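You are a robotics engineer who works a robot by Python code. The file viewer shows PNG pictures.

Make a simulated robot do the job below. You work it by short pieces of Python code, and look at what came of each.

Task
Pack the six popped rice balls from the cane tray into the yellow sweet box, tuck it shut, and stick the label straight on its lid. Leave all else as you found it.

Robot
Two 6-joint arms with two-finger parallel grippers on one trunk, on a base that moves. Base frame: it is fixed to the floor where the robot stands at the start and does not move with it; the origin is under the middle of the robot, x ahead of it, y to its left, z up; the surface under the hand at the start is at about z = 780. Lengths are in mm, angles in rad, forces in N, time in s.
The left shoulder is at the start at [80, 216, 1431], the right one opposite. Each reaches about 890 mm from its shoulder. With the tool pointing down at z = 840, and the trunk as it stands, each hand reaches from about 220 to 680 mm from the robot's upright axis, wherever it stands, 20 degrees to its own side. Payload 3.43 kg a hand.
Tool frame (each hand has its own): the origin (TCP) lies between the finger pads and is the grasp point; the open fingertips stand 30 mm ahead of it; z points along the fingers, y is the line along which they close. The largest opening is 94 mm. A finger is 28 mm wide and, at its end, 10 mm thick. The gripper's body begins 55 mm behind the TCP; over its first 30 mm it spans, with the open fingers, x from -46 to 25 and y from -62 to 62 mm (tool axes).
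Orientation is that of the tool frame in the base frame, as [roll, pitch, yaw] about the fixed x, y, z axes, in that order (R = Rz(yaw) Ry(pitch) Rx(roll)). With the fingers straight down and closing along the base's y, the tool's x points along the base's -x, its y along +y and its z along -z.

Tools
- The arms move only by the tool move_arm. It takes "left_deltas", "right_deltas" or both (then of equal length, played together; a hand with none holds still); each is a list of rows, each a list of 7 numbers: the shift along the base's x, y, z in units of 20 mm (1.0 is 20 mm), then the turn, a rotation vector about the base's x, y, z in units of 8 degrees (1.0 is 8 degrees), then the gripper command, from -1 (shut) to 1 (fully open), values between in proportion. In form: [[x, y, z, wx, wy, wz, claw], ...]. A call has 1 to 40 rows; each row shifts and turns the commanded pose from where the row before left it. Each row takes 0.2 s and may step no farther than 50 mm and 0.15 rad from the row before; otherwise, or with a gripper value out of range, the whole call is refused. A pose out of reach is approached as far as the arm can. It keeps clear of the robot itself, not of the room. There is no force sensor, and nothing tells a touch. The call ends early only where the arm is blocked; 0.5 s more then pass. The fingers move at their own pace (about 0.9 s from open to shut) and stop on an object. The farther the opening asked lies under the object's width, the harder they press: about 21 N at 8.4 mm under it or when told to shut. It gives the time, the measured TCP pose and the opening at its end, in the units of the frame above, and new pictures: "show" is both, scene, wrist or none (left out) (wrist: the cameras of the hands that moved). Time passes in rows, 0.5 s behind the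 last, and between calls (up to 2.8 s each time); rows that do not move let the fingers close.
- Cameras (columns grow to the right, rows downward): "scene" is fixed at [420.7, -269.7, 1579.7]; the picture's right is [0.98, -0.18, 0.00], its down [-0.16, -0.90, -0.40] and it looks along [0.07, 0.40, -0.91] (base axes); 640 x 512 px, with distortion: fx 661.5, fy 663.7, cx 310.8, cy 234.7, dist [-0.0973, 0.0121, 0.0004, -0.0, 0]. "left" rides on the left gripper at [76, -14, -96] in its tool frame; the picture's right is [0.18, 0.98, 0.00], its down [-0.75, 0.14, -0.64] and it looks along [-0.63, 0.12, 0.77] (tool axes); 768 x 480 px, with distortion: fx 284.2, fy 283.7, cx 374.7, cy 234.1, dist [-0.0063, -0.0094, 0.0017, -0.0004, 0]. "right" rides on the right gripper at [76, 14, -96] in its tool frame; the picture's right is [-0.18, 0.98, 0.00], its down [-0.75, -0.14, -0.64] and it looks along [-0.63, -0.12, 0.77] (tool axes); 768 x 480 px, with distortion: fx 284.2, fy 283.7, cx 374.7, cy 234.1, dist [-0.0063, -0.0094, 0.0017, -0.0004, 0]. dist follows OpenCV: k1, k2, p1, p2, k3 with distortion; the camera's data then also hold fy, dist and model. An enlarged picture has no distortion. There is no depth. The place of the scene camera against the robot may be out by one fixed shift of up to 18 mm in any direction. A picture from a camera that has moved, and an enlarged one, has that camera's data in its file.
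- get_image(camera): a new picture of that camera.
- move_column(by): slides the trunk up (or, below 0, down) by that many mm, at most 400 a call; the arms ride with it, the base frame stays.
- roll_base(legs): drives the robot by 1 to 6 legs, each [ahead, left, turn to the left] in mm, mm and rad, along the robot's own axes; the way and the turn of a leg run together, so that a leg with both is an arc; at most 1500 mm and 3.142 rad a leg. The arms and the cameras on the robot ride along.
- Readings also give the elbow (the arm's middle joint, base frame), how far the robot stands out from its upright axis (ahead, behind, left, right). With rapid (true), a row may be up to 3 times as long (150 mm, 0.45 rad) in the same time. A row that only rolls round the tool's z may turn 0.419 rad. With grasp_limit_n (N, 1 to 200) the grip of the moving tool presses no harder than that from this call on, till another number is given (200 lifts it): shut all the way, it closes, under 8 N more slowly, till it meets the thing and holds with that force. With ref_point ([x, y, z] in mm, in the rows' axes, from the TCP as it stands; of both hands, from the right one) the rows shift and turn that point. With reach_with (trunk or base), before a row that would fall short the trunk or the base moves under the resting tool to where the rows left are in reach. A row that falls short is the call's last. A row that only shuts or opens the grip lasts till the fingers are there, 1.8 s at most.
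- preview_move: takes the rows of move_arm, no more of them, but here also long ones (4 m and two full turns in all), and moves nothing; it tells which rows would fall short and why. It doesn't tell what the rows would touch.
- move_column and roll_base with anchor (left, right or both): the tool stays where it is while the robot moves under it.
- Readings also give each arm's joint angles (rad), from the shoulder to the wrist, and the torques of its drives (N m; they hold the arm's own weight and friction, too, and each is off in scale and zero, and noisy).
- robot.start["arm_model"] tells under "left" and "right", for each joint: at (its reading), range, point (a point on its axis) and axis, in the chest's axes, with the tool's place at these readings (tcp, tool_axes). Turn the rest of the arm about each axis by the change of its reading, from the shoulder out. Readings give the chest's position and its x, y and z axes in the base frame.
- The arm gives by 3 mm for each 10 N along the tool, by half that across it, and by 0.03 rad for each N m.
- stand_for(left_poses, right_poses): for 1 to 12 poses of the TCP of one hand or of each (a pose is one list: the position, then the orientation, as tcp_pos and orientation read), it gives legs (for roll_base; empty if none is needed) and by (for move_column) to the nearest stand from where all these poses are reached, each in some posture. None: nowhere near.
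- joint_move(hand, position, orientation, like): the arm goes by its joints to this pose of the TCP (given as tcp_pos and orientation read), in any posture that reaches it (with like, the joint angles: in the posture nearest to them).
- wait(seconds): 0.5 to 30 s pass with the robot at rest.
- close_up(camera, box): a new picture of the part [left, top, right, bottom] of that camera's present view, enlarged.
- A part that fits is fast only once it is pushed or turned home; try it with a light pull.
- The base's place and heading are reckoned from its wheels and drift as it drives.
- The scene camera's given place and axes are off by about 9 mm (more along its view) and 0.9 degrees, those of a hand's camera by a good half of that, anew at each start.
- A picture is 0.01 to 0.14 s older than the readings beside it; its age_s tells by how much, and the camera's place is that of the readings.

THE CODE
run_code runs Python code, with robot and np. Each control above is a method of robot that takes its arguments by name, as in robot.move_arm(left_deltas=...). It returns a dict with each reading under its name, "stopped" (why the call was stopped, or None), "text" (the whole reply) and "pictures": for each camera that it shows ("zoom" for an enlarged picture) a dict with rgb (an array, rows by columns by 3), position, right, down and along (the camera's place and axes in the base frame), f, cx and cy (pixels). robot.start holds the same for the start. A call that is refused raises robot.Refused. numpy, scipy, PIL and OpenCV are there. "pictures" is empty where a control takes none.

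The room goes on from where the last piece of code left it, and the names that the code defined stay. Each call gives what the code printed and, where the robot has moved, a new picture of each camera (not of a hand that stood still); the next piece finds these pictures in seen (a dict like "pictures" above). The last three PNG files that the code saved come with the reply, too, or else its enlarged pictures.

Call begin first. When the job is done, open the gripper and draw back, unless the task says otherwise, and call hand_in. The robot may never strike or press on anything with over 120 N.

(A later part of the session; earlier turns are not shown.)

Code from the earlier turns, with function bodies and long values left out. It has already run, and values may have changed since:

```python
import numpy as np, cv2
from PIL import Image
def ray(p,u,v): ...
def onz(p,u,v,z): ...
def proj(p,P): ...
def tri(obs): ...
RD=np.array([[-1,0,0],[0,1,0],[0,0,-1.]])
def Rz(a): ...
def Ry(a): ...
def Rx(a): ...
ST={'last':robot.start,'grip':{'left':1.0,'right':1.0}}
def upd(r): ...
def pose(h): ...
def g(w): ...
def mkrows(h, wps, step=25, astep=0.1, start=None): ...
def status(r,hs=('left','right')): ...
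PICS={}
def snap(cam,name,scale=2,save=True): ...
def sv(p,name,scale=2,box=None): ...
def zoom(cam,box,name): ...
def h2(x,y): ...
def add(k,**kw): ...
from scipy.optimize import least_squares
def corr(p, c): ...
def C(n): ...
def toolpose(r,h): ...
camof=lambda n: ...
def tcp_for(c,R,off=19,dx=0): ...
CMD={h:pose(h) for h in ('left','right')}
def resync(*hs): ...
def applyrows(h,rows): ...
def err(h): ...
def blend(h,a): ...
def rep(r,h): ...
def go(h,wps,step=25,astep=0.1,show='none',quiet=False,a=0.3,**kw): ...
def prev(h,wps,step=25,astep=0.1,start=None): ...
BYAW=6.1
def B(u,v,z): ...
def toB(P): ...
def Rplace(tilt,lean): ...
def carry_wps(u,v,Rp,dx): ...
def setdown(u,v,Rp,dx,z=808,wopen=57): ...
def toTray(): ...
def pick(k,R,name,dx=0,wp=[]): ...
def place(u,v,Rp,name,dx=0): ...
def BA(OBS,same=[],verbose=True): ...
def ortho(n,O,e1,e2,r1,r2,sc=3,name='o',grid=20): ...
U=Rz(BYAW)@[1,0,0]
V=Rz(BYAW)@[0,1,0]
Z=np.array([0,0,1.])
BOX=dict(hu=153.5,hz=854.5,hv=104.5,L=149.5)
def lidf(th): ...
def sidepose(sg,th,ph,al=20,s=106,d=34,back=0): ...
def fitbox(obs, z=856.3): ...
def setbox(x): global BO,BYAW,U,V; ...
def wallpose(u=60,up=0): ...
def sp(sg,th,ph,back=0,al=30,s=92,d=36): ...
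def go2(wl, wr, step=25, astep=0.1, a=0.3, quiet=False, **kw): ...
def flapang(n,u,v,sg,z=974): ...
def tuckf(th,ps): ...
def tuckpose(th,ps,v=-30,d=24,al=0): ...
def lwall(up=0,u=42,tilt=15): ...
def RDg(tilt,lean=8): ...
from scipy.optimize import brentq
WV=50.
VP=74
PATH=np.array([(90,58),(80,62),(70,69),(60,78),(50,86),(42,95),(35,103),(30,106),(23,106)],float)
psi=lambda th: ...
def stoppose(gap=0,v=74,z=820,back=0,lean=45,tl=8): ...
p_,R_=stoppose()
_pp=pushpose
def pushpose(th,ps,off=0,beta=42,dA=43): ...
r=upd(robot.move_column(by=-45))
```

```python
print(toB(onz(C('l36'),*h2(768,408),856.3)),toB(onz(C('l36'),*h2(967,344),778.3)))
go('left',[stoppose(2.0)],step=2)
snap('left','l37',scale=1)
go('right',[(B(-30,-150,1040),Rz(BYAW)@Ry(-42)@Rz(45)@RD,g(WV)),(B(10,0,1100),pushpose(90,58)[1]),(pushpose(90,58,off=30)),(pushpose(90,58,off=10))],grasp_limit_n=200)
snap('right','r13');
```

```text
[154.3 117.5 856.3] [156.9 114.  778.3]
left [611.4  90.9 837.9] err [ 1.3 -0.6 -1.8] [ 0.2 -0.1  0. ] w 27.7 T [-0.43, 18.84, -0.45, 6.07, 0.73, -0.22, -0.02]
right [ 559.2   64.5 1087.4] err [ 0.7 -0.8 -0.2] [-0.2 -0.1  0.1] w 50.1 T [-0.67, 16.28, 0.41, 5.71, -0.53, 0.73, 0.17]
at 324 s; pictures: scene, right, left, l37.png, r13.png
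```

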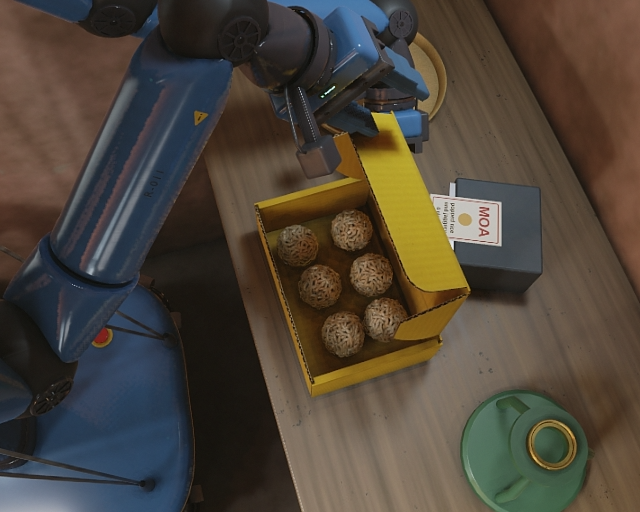

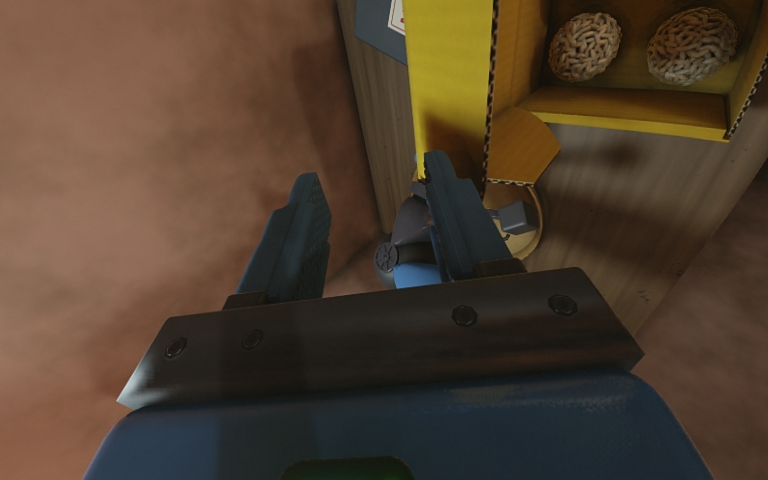

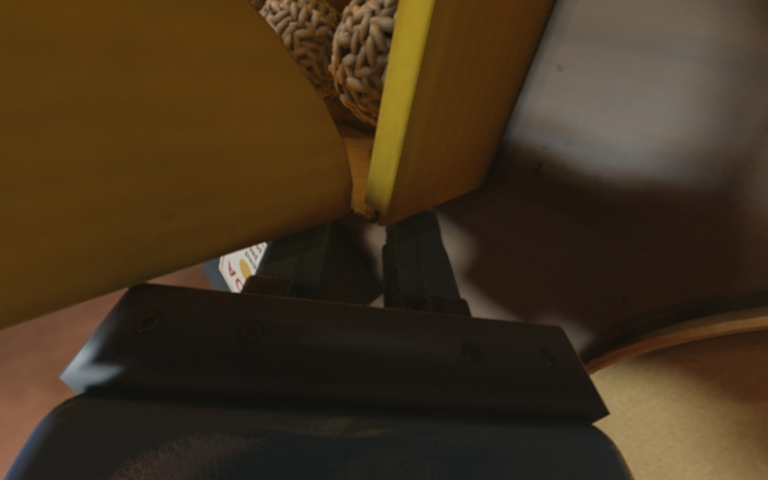

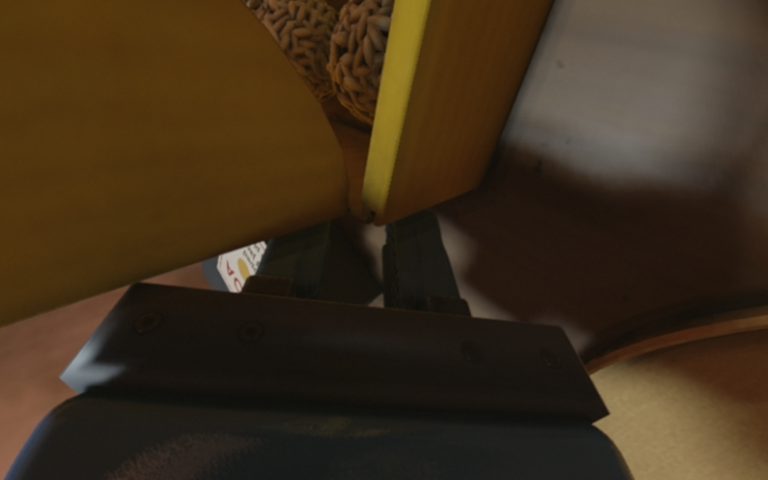

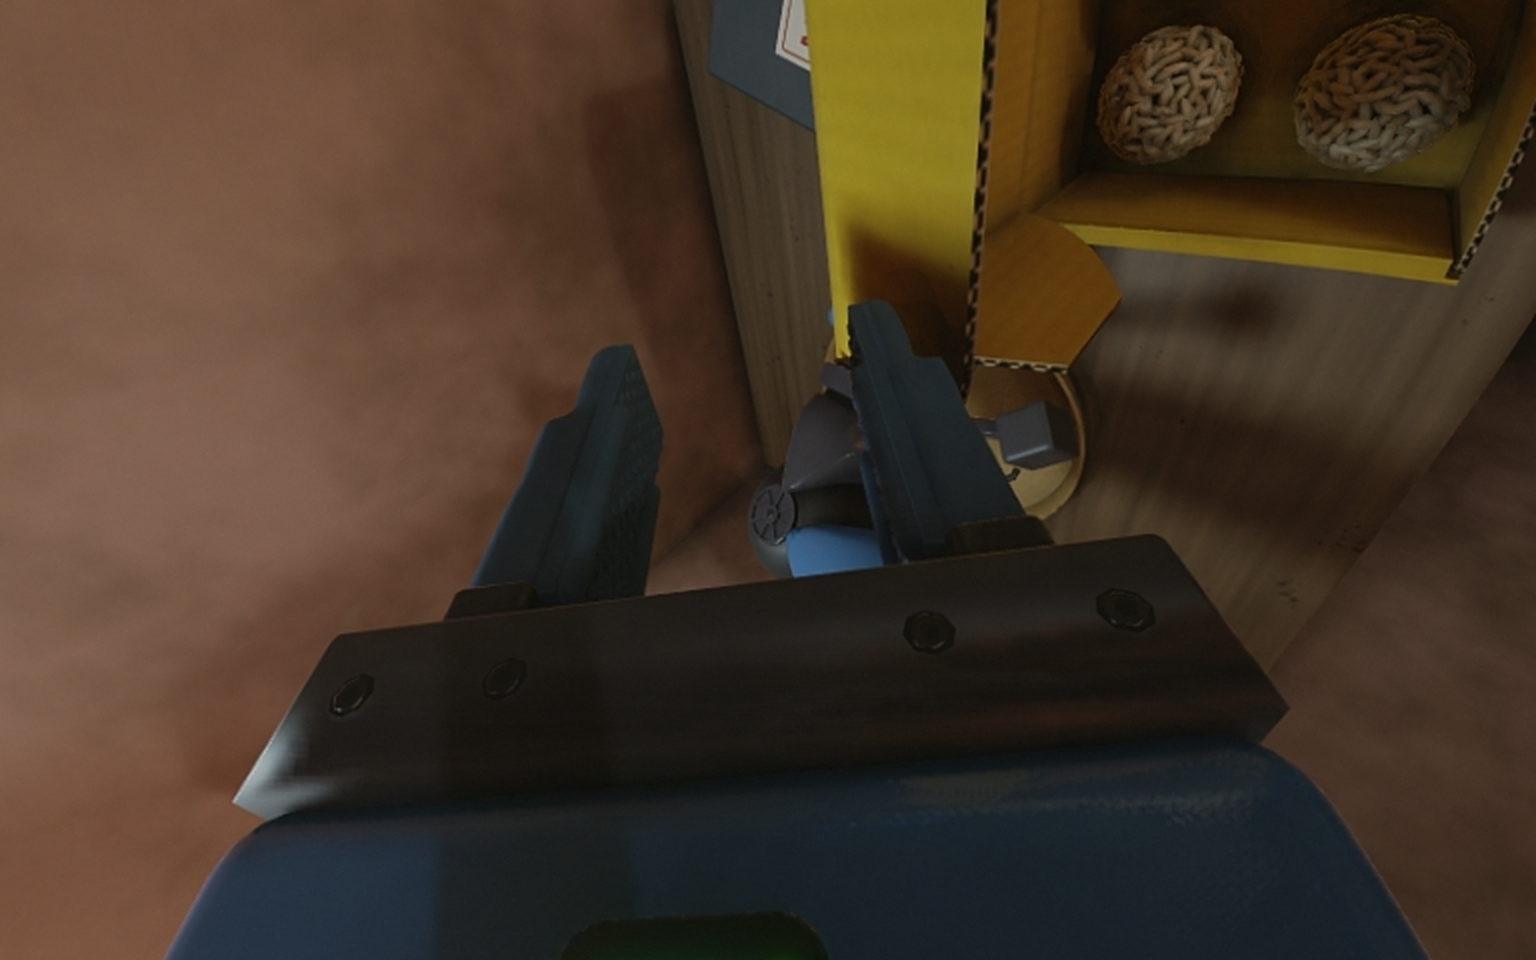

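```python
for ps in (54,58,62):
    K,dh,on=tuckf(90,ps); print(ps,proj(C('r13'),[K+69*dh+V*10,K+69*dh+V*60])*2)
go('right',[pushpose(90,58)],step=3,a=0)
go('right',[pushpose(th,psi(th)) for th in np.arange(88,71,-2)],a=0)
snap('left','l38',scale=1); zoom('scene',[250,160,490,410],'z13');
```

```text
54 [[947.8  14.7]
 [940.8 313. ]]
58 [[976.2   8.3]
 [962.  306.8]]
62 [[1002.9    2.1]
 [ 982.2  300.1]]
right [ 552.9   65.1 1078.3] err [-0.3  0.5 -0.8] [-0.1  0.1  0.1] w 50.1 T [-0.19, 15.0, 0.22, 6.69, -0.48, 0.82, 0.14]
right [ 498.9   56.6 1048.6] err [ 0.  -1.3  0.6] [-0.2  0.1  0.1] w 50.0 T [-0.24, 12.72, 0.29, 5.74, -0.19, 0.61, 0.13]
at 328 s; pictures: scene, right, l38.png, z13.png
```

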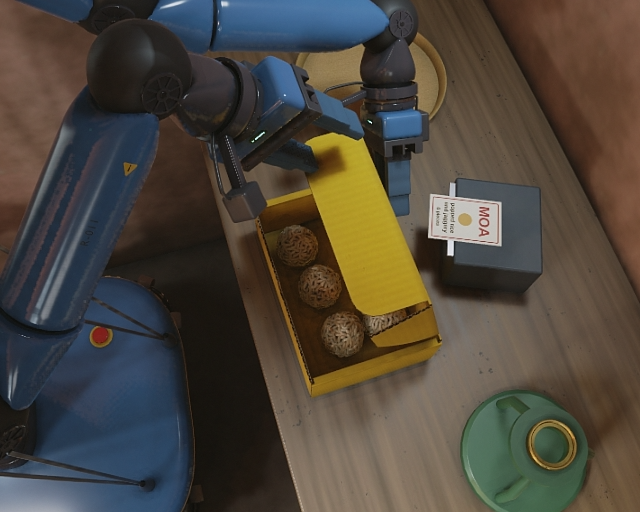

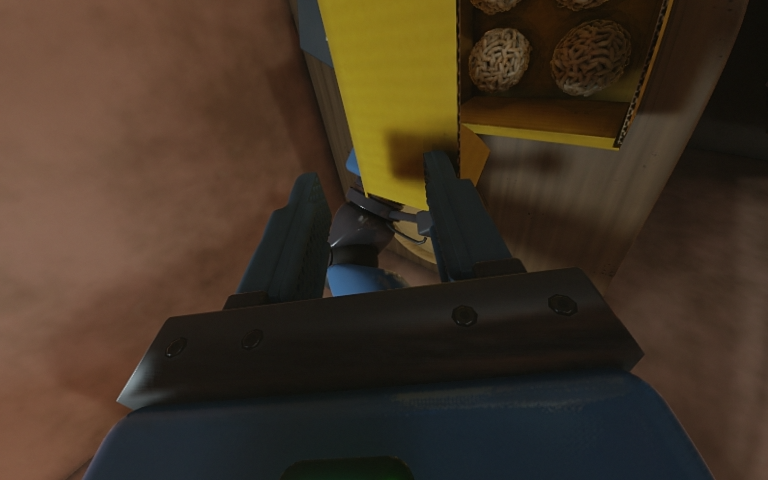

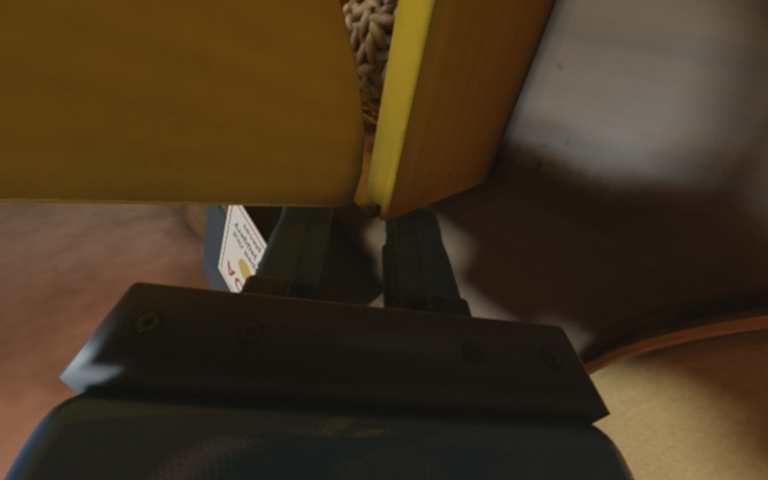

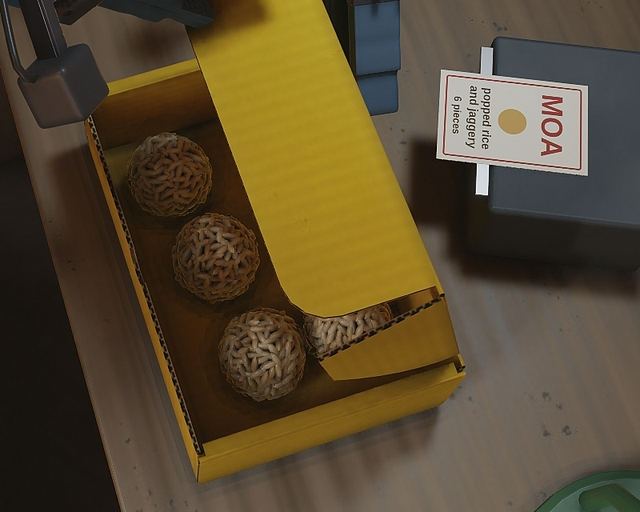

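```python
def boxlines(th,ps):
    K,dh,on=tuckf(th,ps); sh,n=lidf(th); H=B(BOX['hu'],0,BOX['hz'])
    Ls=[[B(0,117,856.3),B(0,-117,856.3),B(154,-117,856.3),B(154,117,856.3),B(0,117,856.3)],
        [H+V*105,K+V*105,K-V*105,H-V*105],
        [K+V*100,K+V*100+49*dh,K+V*94+63*dh,K+V*80+69*dh,K-V*80+69*dh,K-V*94+63*dh,K-V*100+49*dh,K-V*100]]
    for sg in (1,-1): Ls.append([H+sg*V*105+s*sh+d*n for s,d in [(144,0),(120,66),(66,66),(35,50),(18,35),(3,12)]])
    return Ls
def overlay(n,Ls,name,scale=2):
    P=C(n); im=np.array(Image.fromarray(P['rgb']).resize((P['rgb'].shape[1]*scale,P['rgb'].shape[0]*scale),Image.LANCZOS))
    for L in Ls:
        for a,b in zip(L[:-1],L[1:]):
            m=max(2,int(np.linalg.norm(b-a)/4)); pts=np.linspace(a,b,m)
            c=(pts-P['position'])@P['along']; r=np.linalg.norm(pts-P['position'],axis=1)
            for (u,v),ok in zip(proj(P,pts),c/r>0.5):
                if ok: cv2.circle(im,(int(u*scale+scale/2),int(v*scale+scale/2)),1,(0,255,255),-1)
    Image.fromarray(im).save(name+'.png')
def look(th,ps,tag):
    snap('left','lk',scale=1); snap('right','rk',save=False); 
    PICS['zk']=robot.close_up(camera='scene',box=[240,160,490,410])['pictures']['zoom']
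    overlay('zk',boxlines(th,ps),'zk'); overlay('rk',boxlines(th,ps),'rk')
go('right',[pushpose(th,psi(th)) for th in np.arange(70,53,-2)],a=0)
look(54,psi(54),'a')
```

```text
right [462.9  51.4 998.2] err [-0.1 -2.   1.3] [-0.2  0.2 -0.1] w 50.2 T [-0.45, 9.76, 0.52, 5.91, -0.4, 0.7, 0.12]
at 330 s; pictures: scene, right, lk.png, zk.png, rk.png
```

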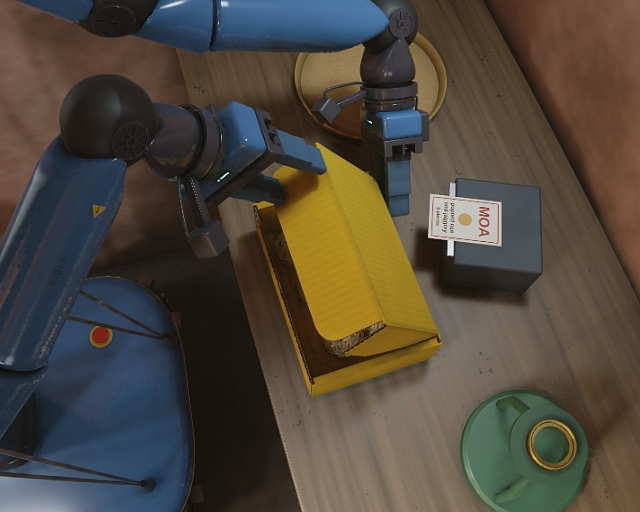

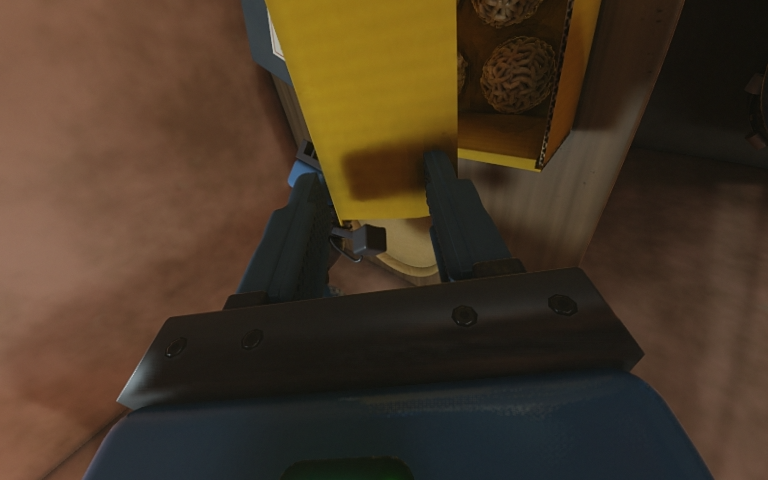

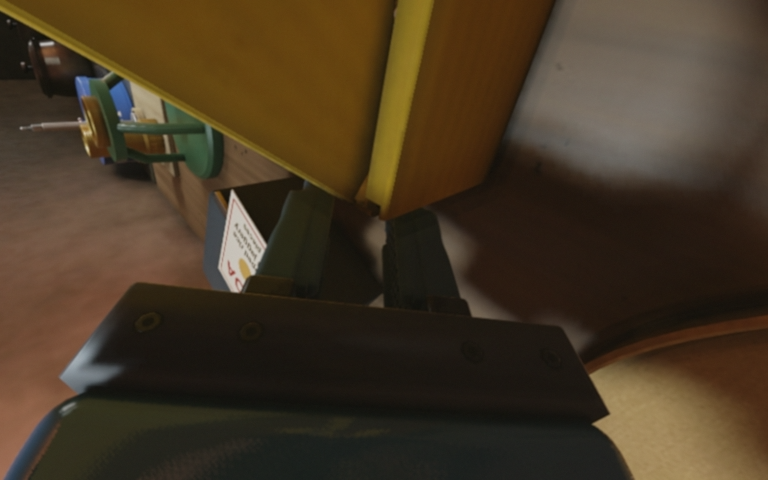

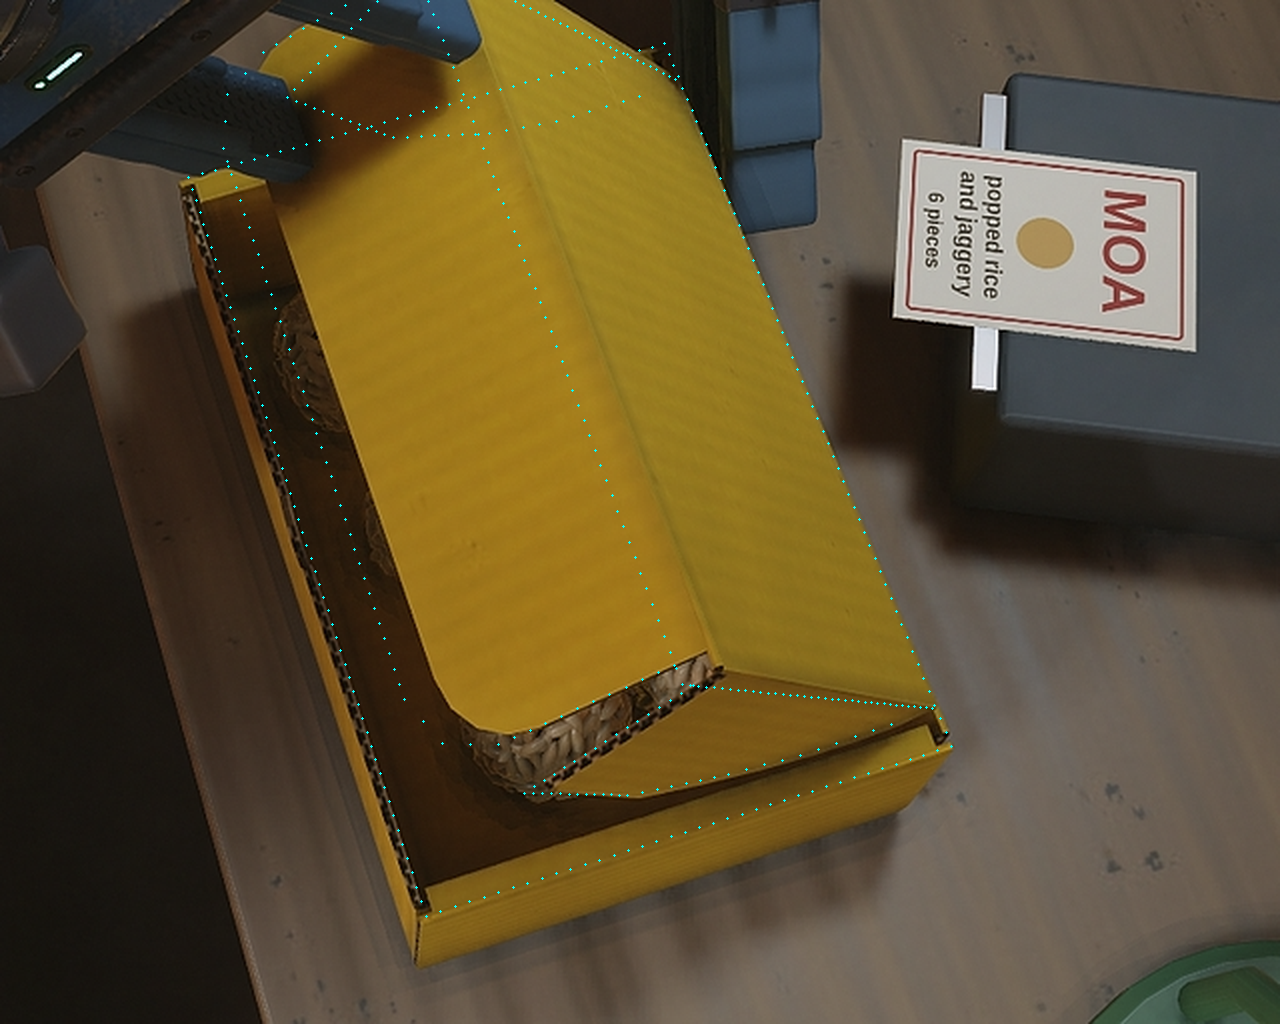

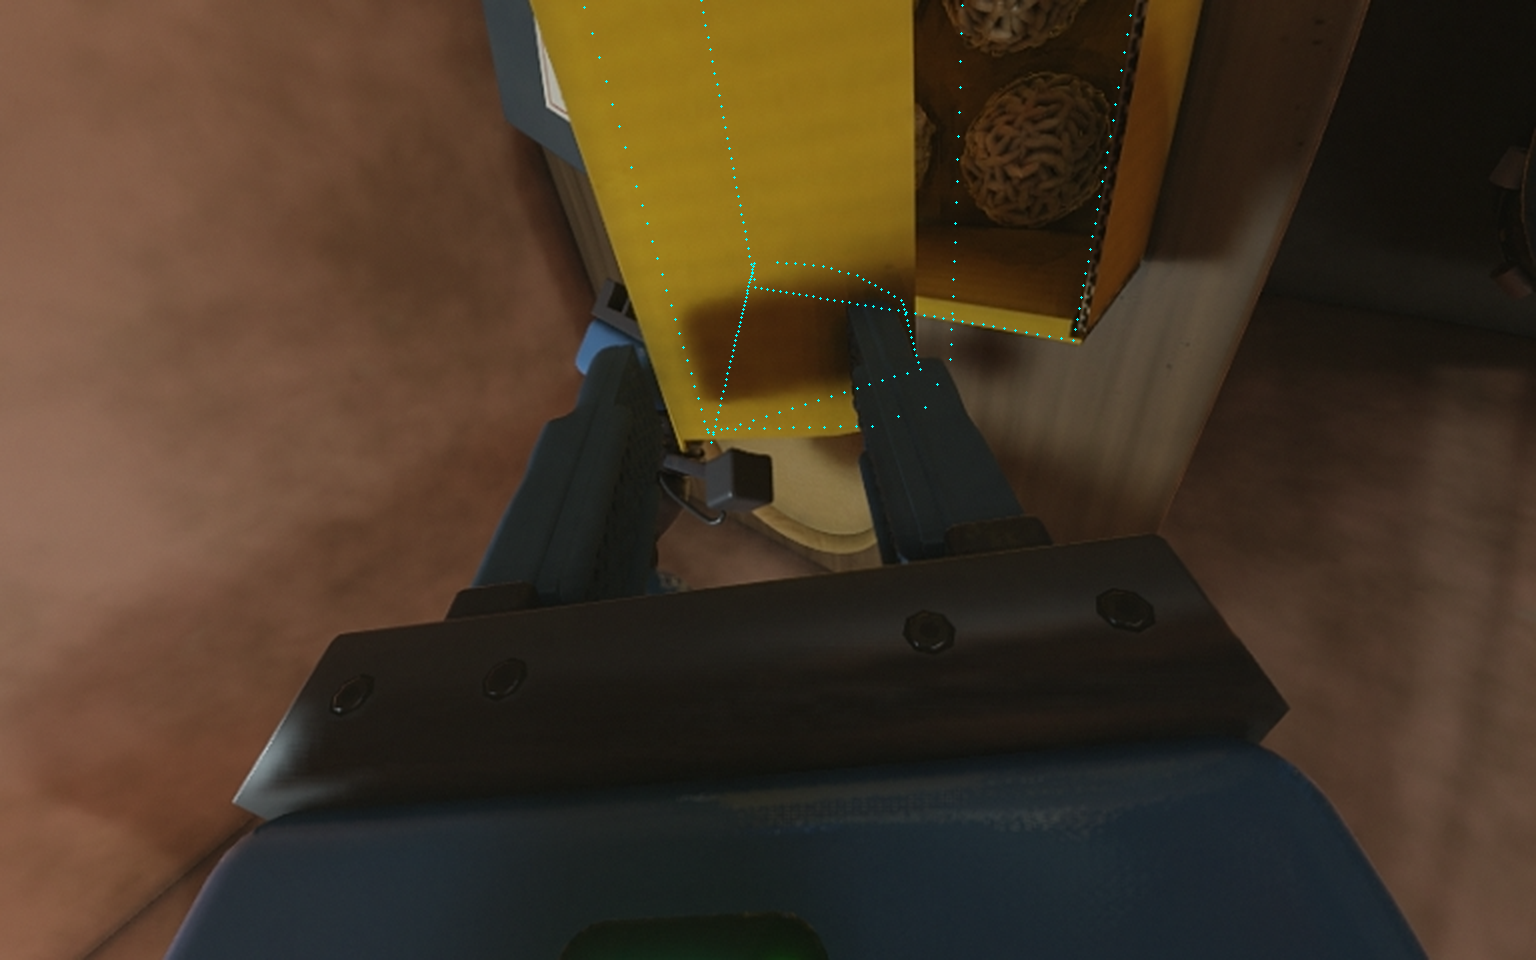

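```python
def linedist(n,uv,P1,P2):
    o,d=ray(C(n),*uv); e=(P2-P1)/np.linalg.norm(P2-P1); m=np.cross(d,e); return (P1-o)@m/np.linalg.norm(m)
def fitlid(crease,tip,x0):
    def f(x):
        K,dh,on=tuckf(*x); sh,n=lidf(x[0]); r=[]
        Ko=K+0.8*(on-n); T=K+69*dh+1.5*on
        for nm,u,v in crease: r.append(linedist(nm,h2(u,v),Ko,Ko+V))
        for nm,u,v in tip: r.append(linedist(nm,h2(u,v),T,T+V))
        return r
    s=least_squares(f,x0); K,dh,on=tuckf(*s.x); print('theta,psi',s.x,'res',np.array(s.fun),'tip',toB(K+69*dh)); return s.x
def fingers_vs(th,ps):
    p,R=pose('right'); K,dh,on=tuckf(th,ps); sh,n=lidf(th); H=B(BOX['hu'],0,BOX['hz']); w=ST['last']['right_gripper_width']
    for nm,y in (('Aout',w/2+10),('Ain',w/2),('Bin',-w/2)):
        q=p+R@np.array([0,y,30]); print(nm,toB(q),'flap d,h %.1f %.1f'%((q-K)@dh,(q-K)@on-1.5),'lid s,h %.1f %.1f'%((q-H)@sh,-(q-H)@n-1.5))
x=fitlid([('zk',707,650),('zk',520,125),('rk',532,0),('rk',680,436)],[('zk',430,665),('zk',272,220),('rk',914,10),('rk',915,290)],[57,85])
fingers_vs(*x)
```

```text
theta,psi [57.4 87.2] res [ 0.2 -2.4  0.1  0.8 -1.2  1.2  0.8  0.5] tip [ 13.    0.  946.1]
Aout [ 17.9  71.9 952.4] flap d,h 61.7 1.6 lid s,h 155.6 -62.9
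Ain [ 25.3  71.9 959.1] flap d,h 51.9 3.7 lid s,h 157.2 -53.1
Bin [ 62.7  72.  992.6] flap d,h 2.8 14.1 lid s,h 165.2 -3.5
at 330 s; pictures: none, as the robot has not moved
```

```python
def bframe(b):
    b=np.radians(b); z=np.sin(b)*U-np.cos(b)*Z; yy=np.cos(b)*U+np.sin(b)*Z; x=-V
    return z,yy,np.stack([x,np.cross(z,x),z],1)
def fromA(A,b,w,outer=False):
    z,yy,R=bframe(b); return A+(w/2+(10 if outer else 0))*yy-30*z,R
p,R=CMD['right']; Aout=p+R@np.array([0,35,30])
z,yy,_=bframe(42)
go('right',[fromA(Aout,42,58,True)+(g(50),2)],a=0,quiet=True)
go('right',[(None,None,g(58),1),(None,None,g(58),2)],a=0)
w=[fromA(Aout,b,58,True) for b in (39,36,33,30)]
Ain=Aout+10*bframe(30)[1]
w+=[fromA(Ain,b,58) for b in (27,24,21,18,15,13)]
prev('right',w)
go('right',w,a=0)
look(57.4,87.2,'b')
```

```text
right [467.2  53.8 999.9] err [1.2 0.  0.3] [-0.2  0.3 -0.1] w 57.7 T [-0.4, 9.64, 0.3, 6.31, -0.46, 0.61, 0.14]
every row is in reach
right [487.8  55.4 992.4] err [ 0.7 -1.   0.4] [0.2 0.  0.1] w 58.4 T [-0.04, 14.26, 0.27, 5.57, -0.36, 0.27, 0.07]
at 334 s; pictures: scene, right, lk.png, zk.png, rk.png
```

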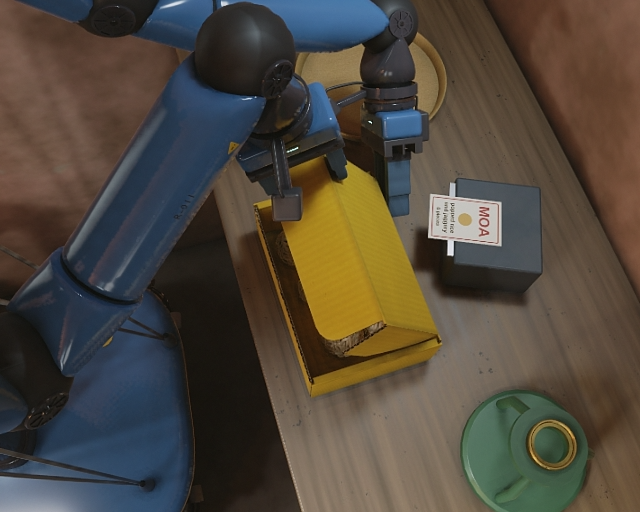

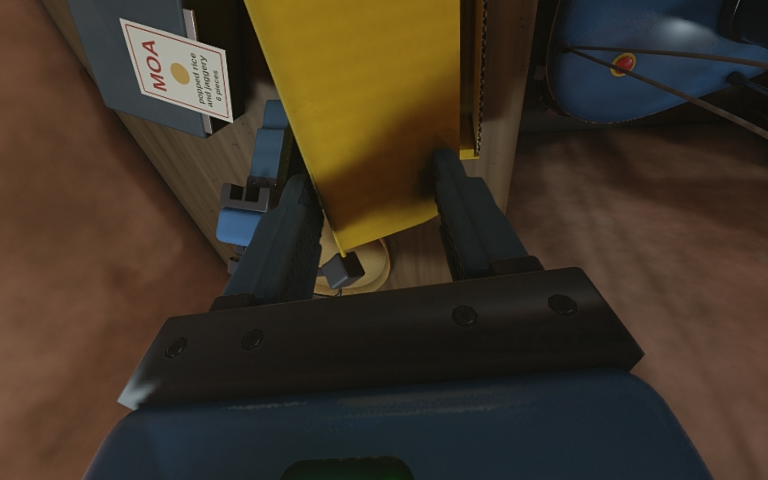

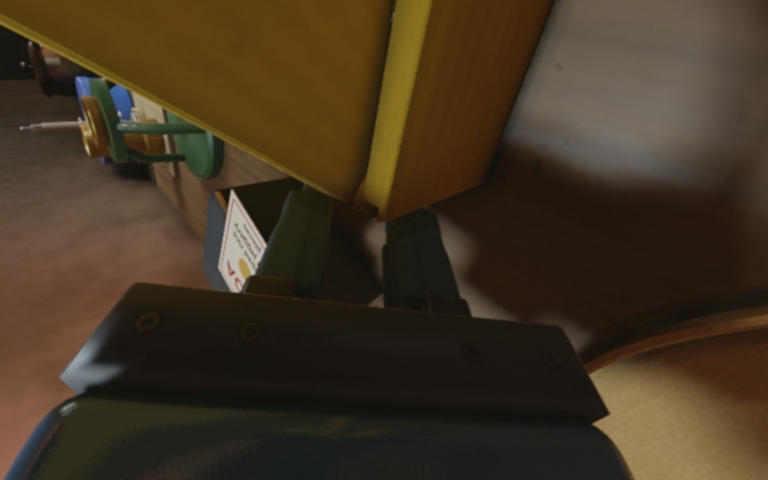

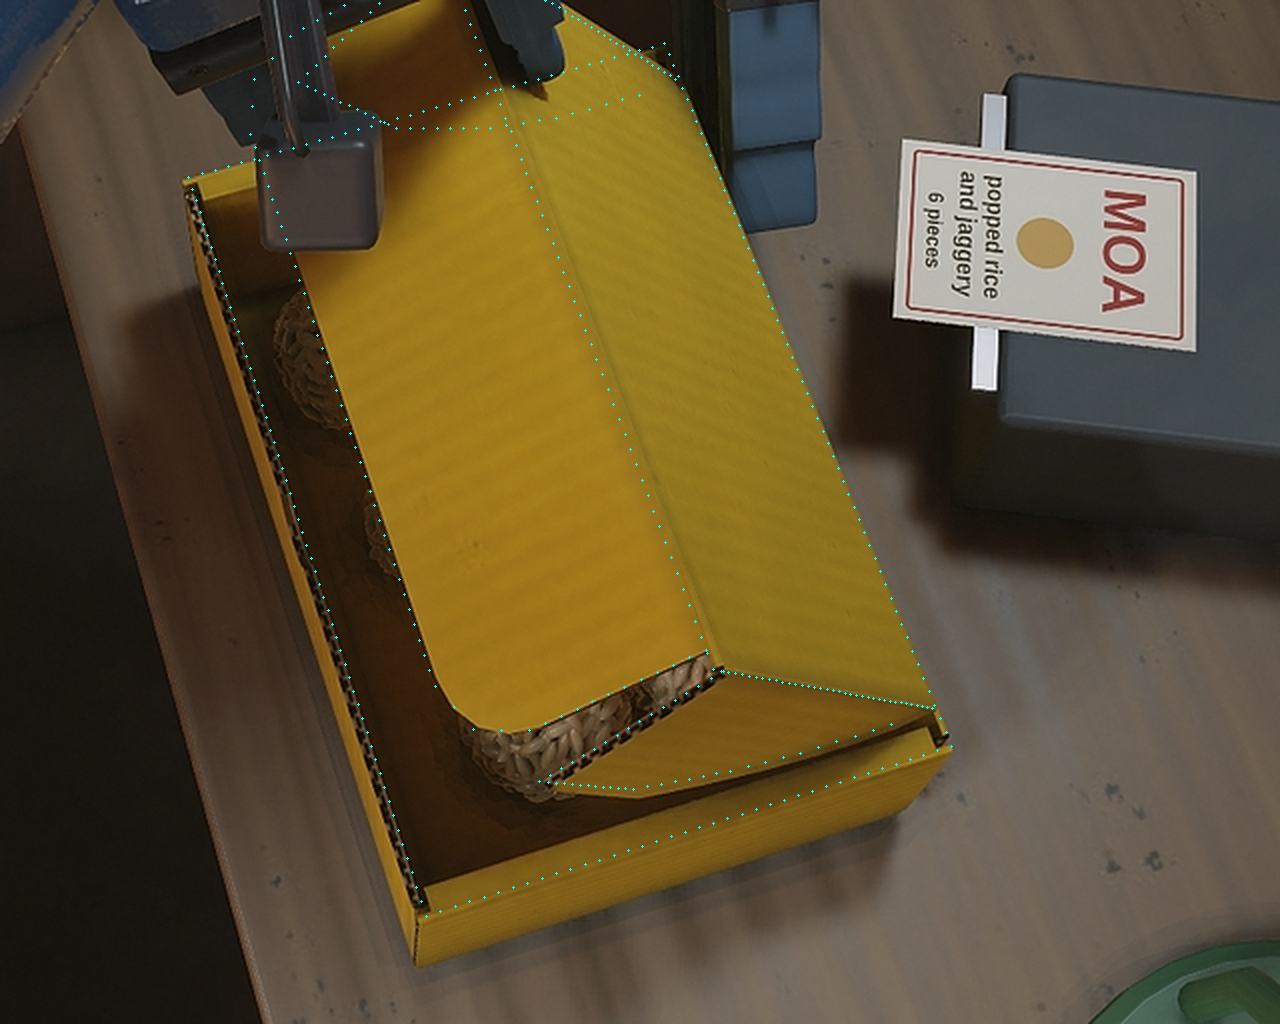

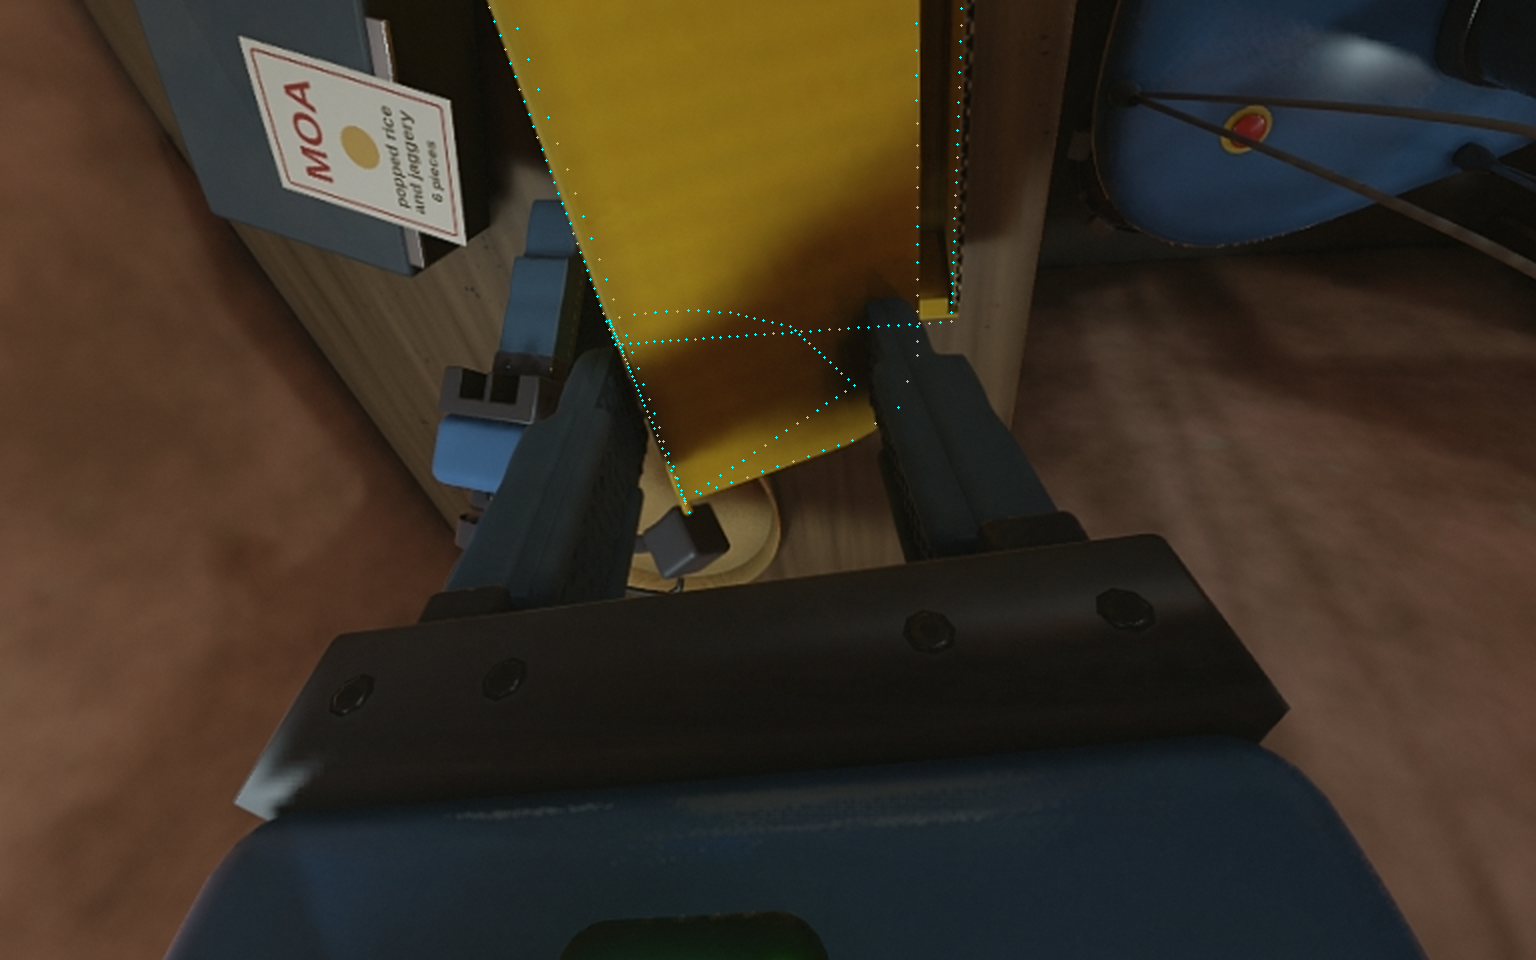

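```python
fingers_vs(57.4,87.2)
go('right',[(None,None,g(48),1),(None,None,g(48),3)],a=0)
look(57.4,88,'c')
fingers_vs(57.4,88)
```

```text
Aout [ 17.8  73.  954.4] flap d,h 60.9 3.3 lid s,h 157.3 -62.0
Ain [ 27.5  73.  956.6] flap d,h 51.3 0.4 lid s,h 153.9 -52.6
Bin [ 84.4  73.1 969.7] flap d,h -4.6 -16.5 lid s,h 134.3 2.4
right [487.9  55.6 992.1] err [ 0.8 -0.8  0.1] [-0.2  0.3  0.1] w 49.3 T [-0.26, 14.7, 0.25, 5.86, -0.23, 0.32, 0.11]
Aout [ 22.1  73.  955.2] flap d,h 56.6 2.7 lid s,h 155.7 -57.9
Ain [ 31.9  73.  957.4] flap d,h 47.1 -0.4 lid s,h 152.3 -48.5
Bin [ 80.   73.1 968.2] flap d,h 0.2 -15.6 lid s,h 135.4 -2.2
at 336 s; pictures: scene, right, lk.png, zk.png, rk.png
```

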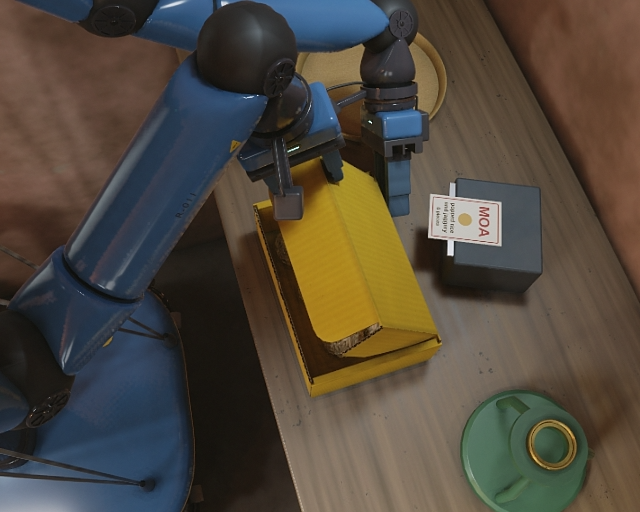

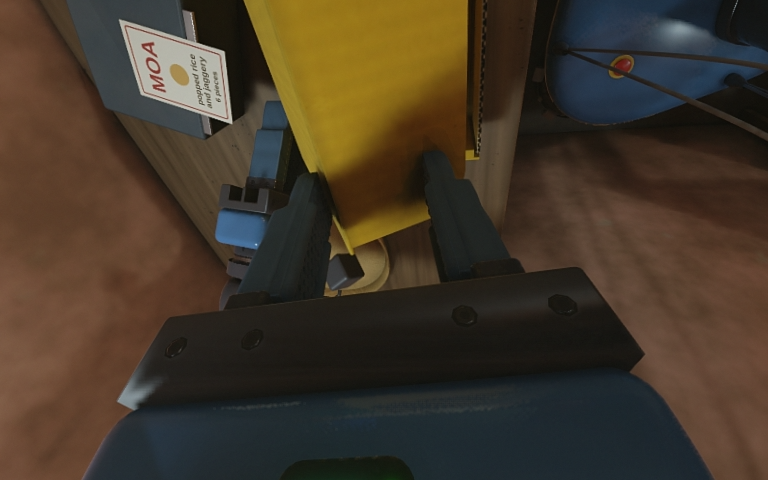

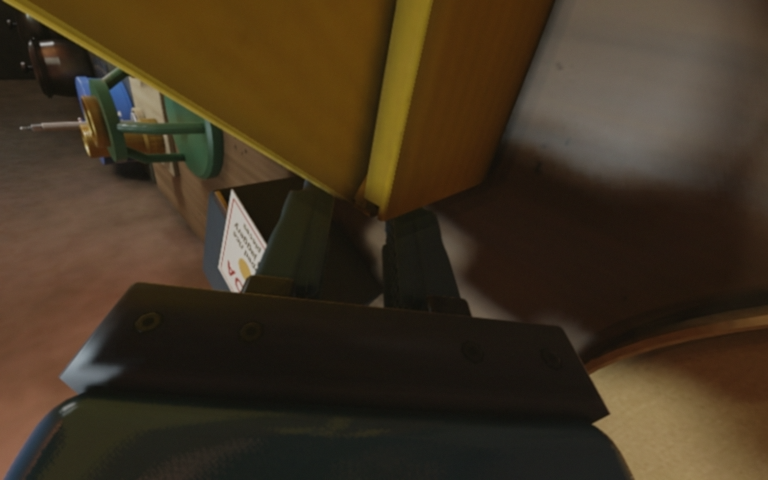

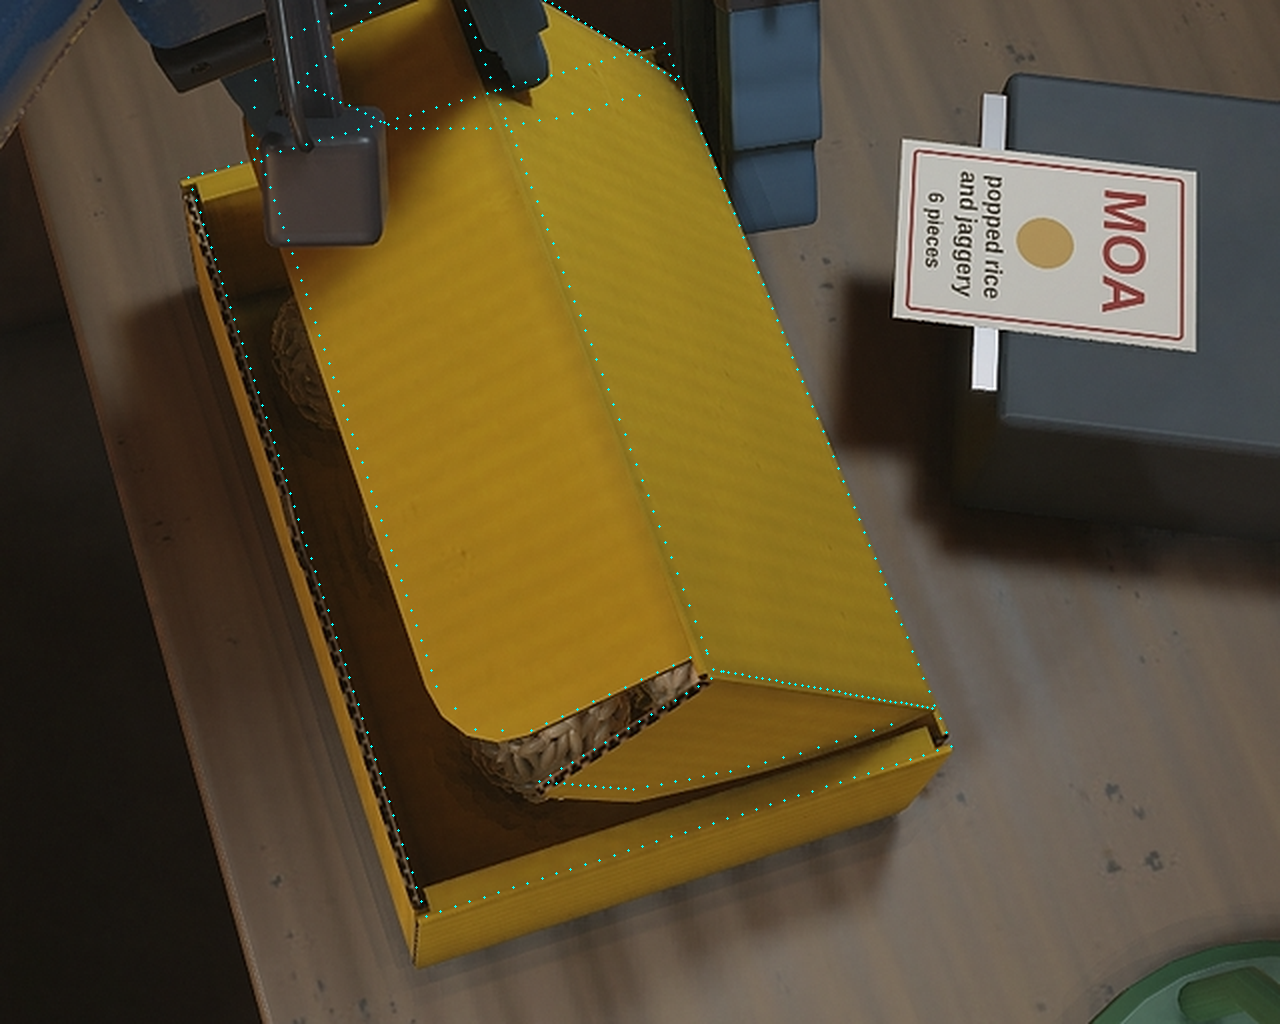

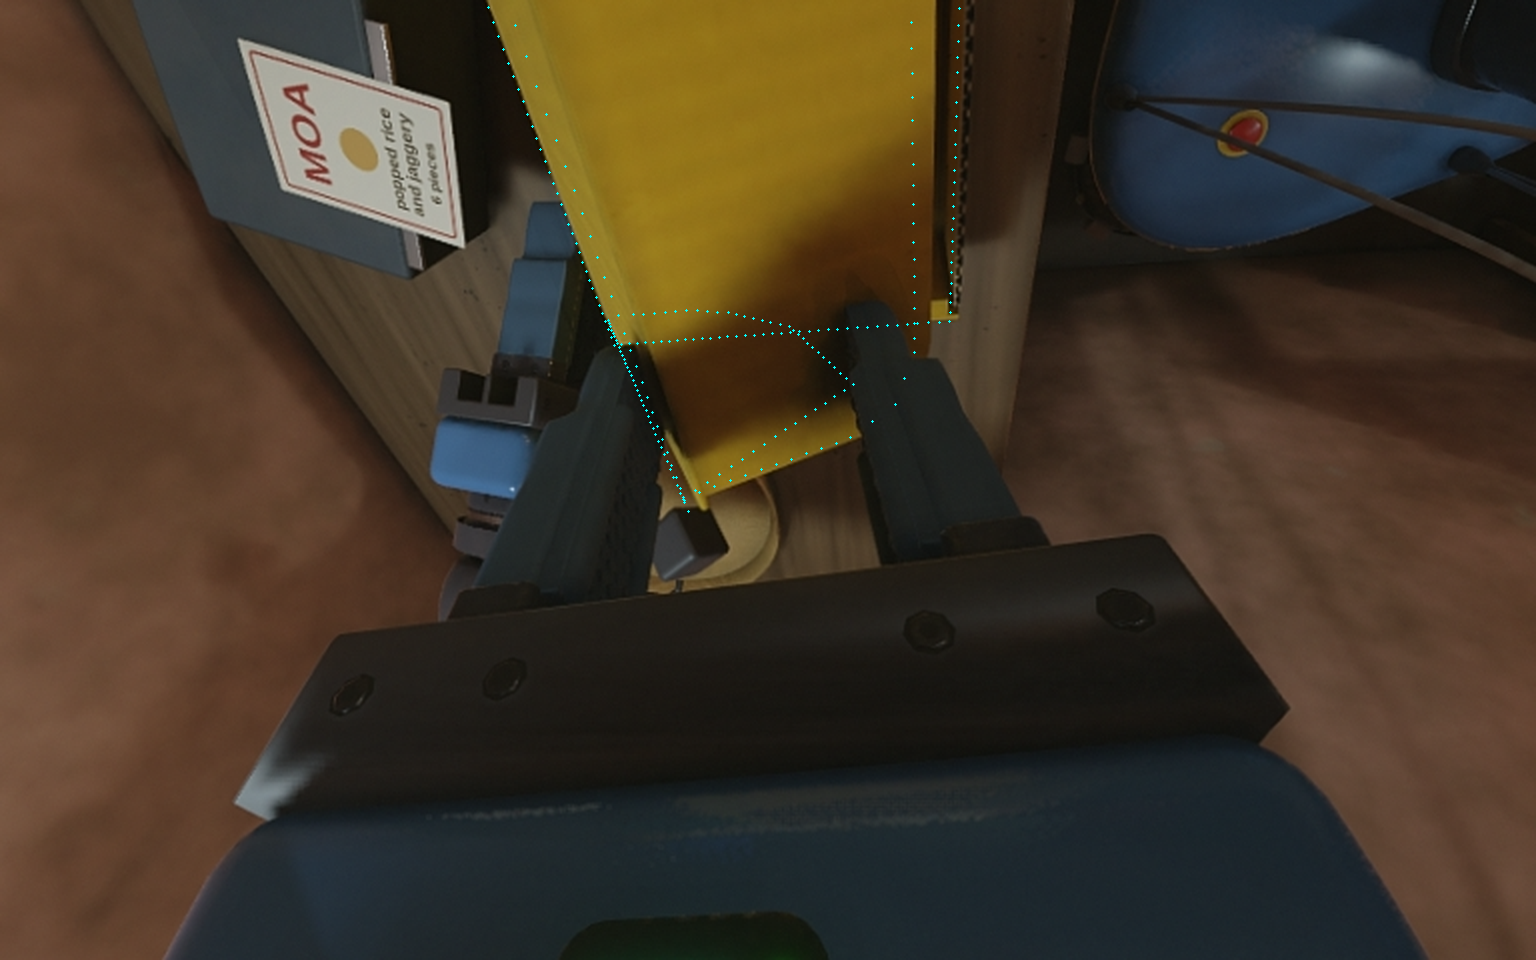

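```python
x=fitlid([('zk',695,660),('zk',505,125),('rk',520,0),('rk',700,490)],[('zk',418,665),('zk',284,270),('rk',935,10),('rk',932,290)],[56,86])
fingers_vs(*x)
WV=49.3
def vpose(th,ps,dA=44,hA=0.5,hB=0.8):
    K,dh,on=tuckf(th,ps); sh,n=lidf(th); H=B(BOX['hu'],0,BOX['hz'])
    A=K+VP*V+dA*dh+(1.5+hA)*on
    b=np.degrees(np.arcsin(min(1,(1.5+hB+(A-H)@n)/WV)))-th
    return fromA(A,b,WV),b
PATH=np.array([(56,86),(50,90),(42,97),(35,103),(30,106),(20,106)],float)
for th in (56,50,42,35,30,27,23,21):
    (p,R),b=vpose(th,psi(th)); K,dh,on=tuckf(th,psi(th)); print(th,round(b,1),toB(p),'tip',toB(K+69*dh),'Aout',toB(p+R@[0,WV/2+10,30]))
print(toB(CMD['right'][0]))
```

```text
theta,psi [56.1 86.5] res [ 0.5 -1.9 -0.6  2.3 -1.1 -0.4  0.6  0.5] tip [ 10.6  -0.  943.6]
Aout [ 22.1  73.  955.2] flap d,h 53.2 2.7 lid s,h 156.9 -54.3
Ain [ 31.9  73.  957.4] flap d,h 43.7 -0.3 lid s,h 153.3 -45.0
Bin [ 80.   73.1 968.2] flap d,h -3.3 -15.4 lid s,h 135.4 0.9
56 13.1 [ 48.  74. 993.] tip [ 10.1   0.  943.9] Aout [ 21.1  74.  955.9]
50 19.9 [ 35.4  74.  978.9] tip [  4.5  -0.  924.7] Aout [ 13.   74.  938.9]
42 27.6 [ 23.5  74.  957.6] tip [  2.8   0.  898. ] Aout [  6.7  74.  915. ]
35 32.7 [ 17.2  74.  938.8] tip [  5.2   0.  876.3] Aout [  4.3  74.  894.8]
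30 36.3 [ 13.5  74.  925.8] tip [  7.3   0.  862.3] Aout [  3.4  74.  881.1]
27 39.3 [ 10.   74.  918.4] tip [  7.1   0.  854.6] Aout [  2.2  74.  873.2]
23 43.3 [  5.9  74.  908.2] tip [  7.5  -0.  844.4] Aout [  1.3  74.  862.6]
21 45.3 [  4.1  74.  903. ] tip [  7.9   0.  839.3] Aout [  1.1  74.  857.3]
[ 48.6  74.  992. ]
at 336 s; pictures: none, as the robot has not moved
```

```python
go('right',[vpose(th,psi(th))[0] for th in np.arange(55,31.9,-1)],a=0)
look(32,psi(32),'d')
```

```text
right [453.4  50.2 931.7] err [-0.1 -2.   0.7] [ 0.   0.3 -0.2] w 49.2 T [0.1, 9.53, 0.19, 6.38, -0.83, 0.79, 0.12]
at 341 s; pictures: scene, right, lk.png, zk.png, rk.png
```

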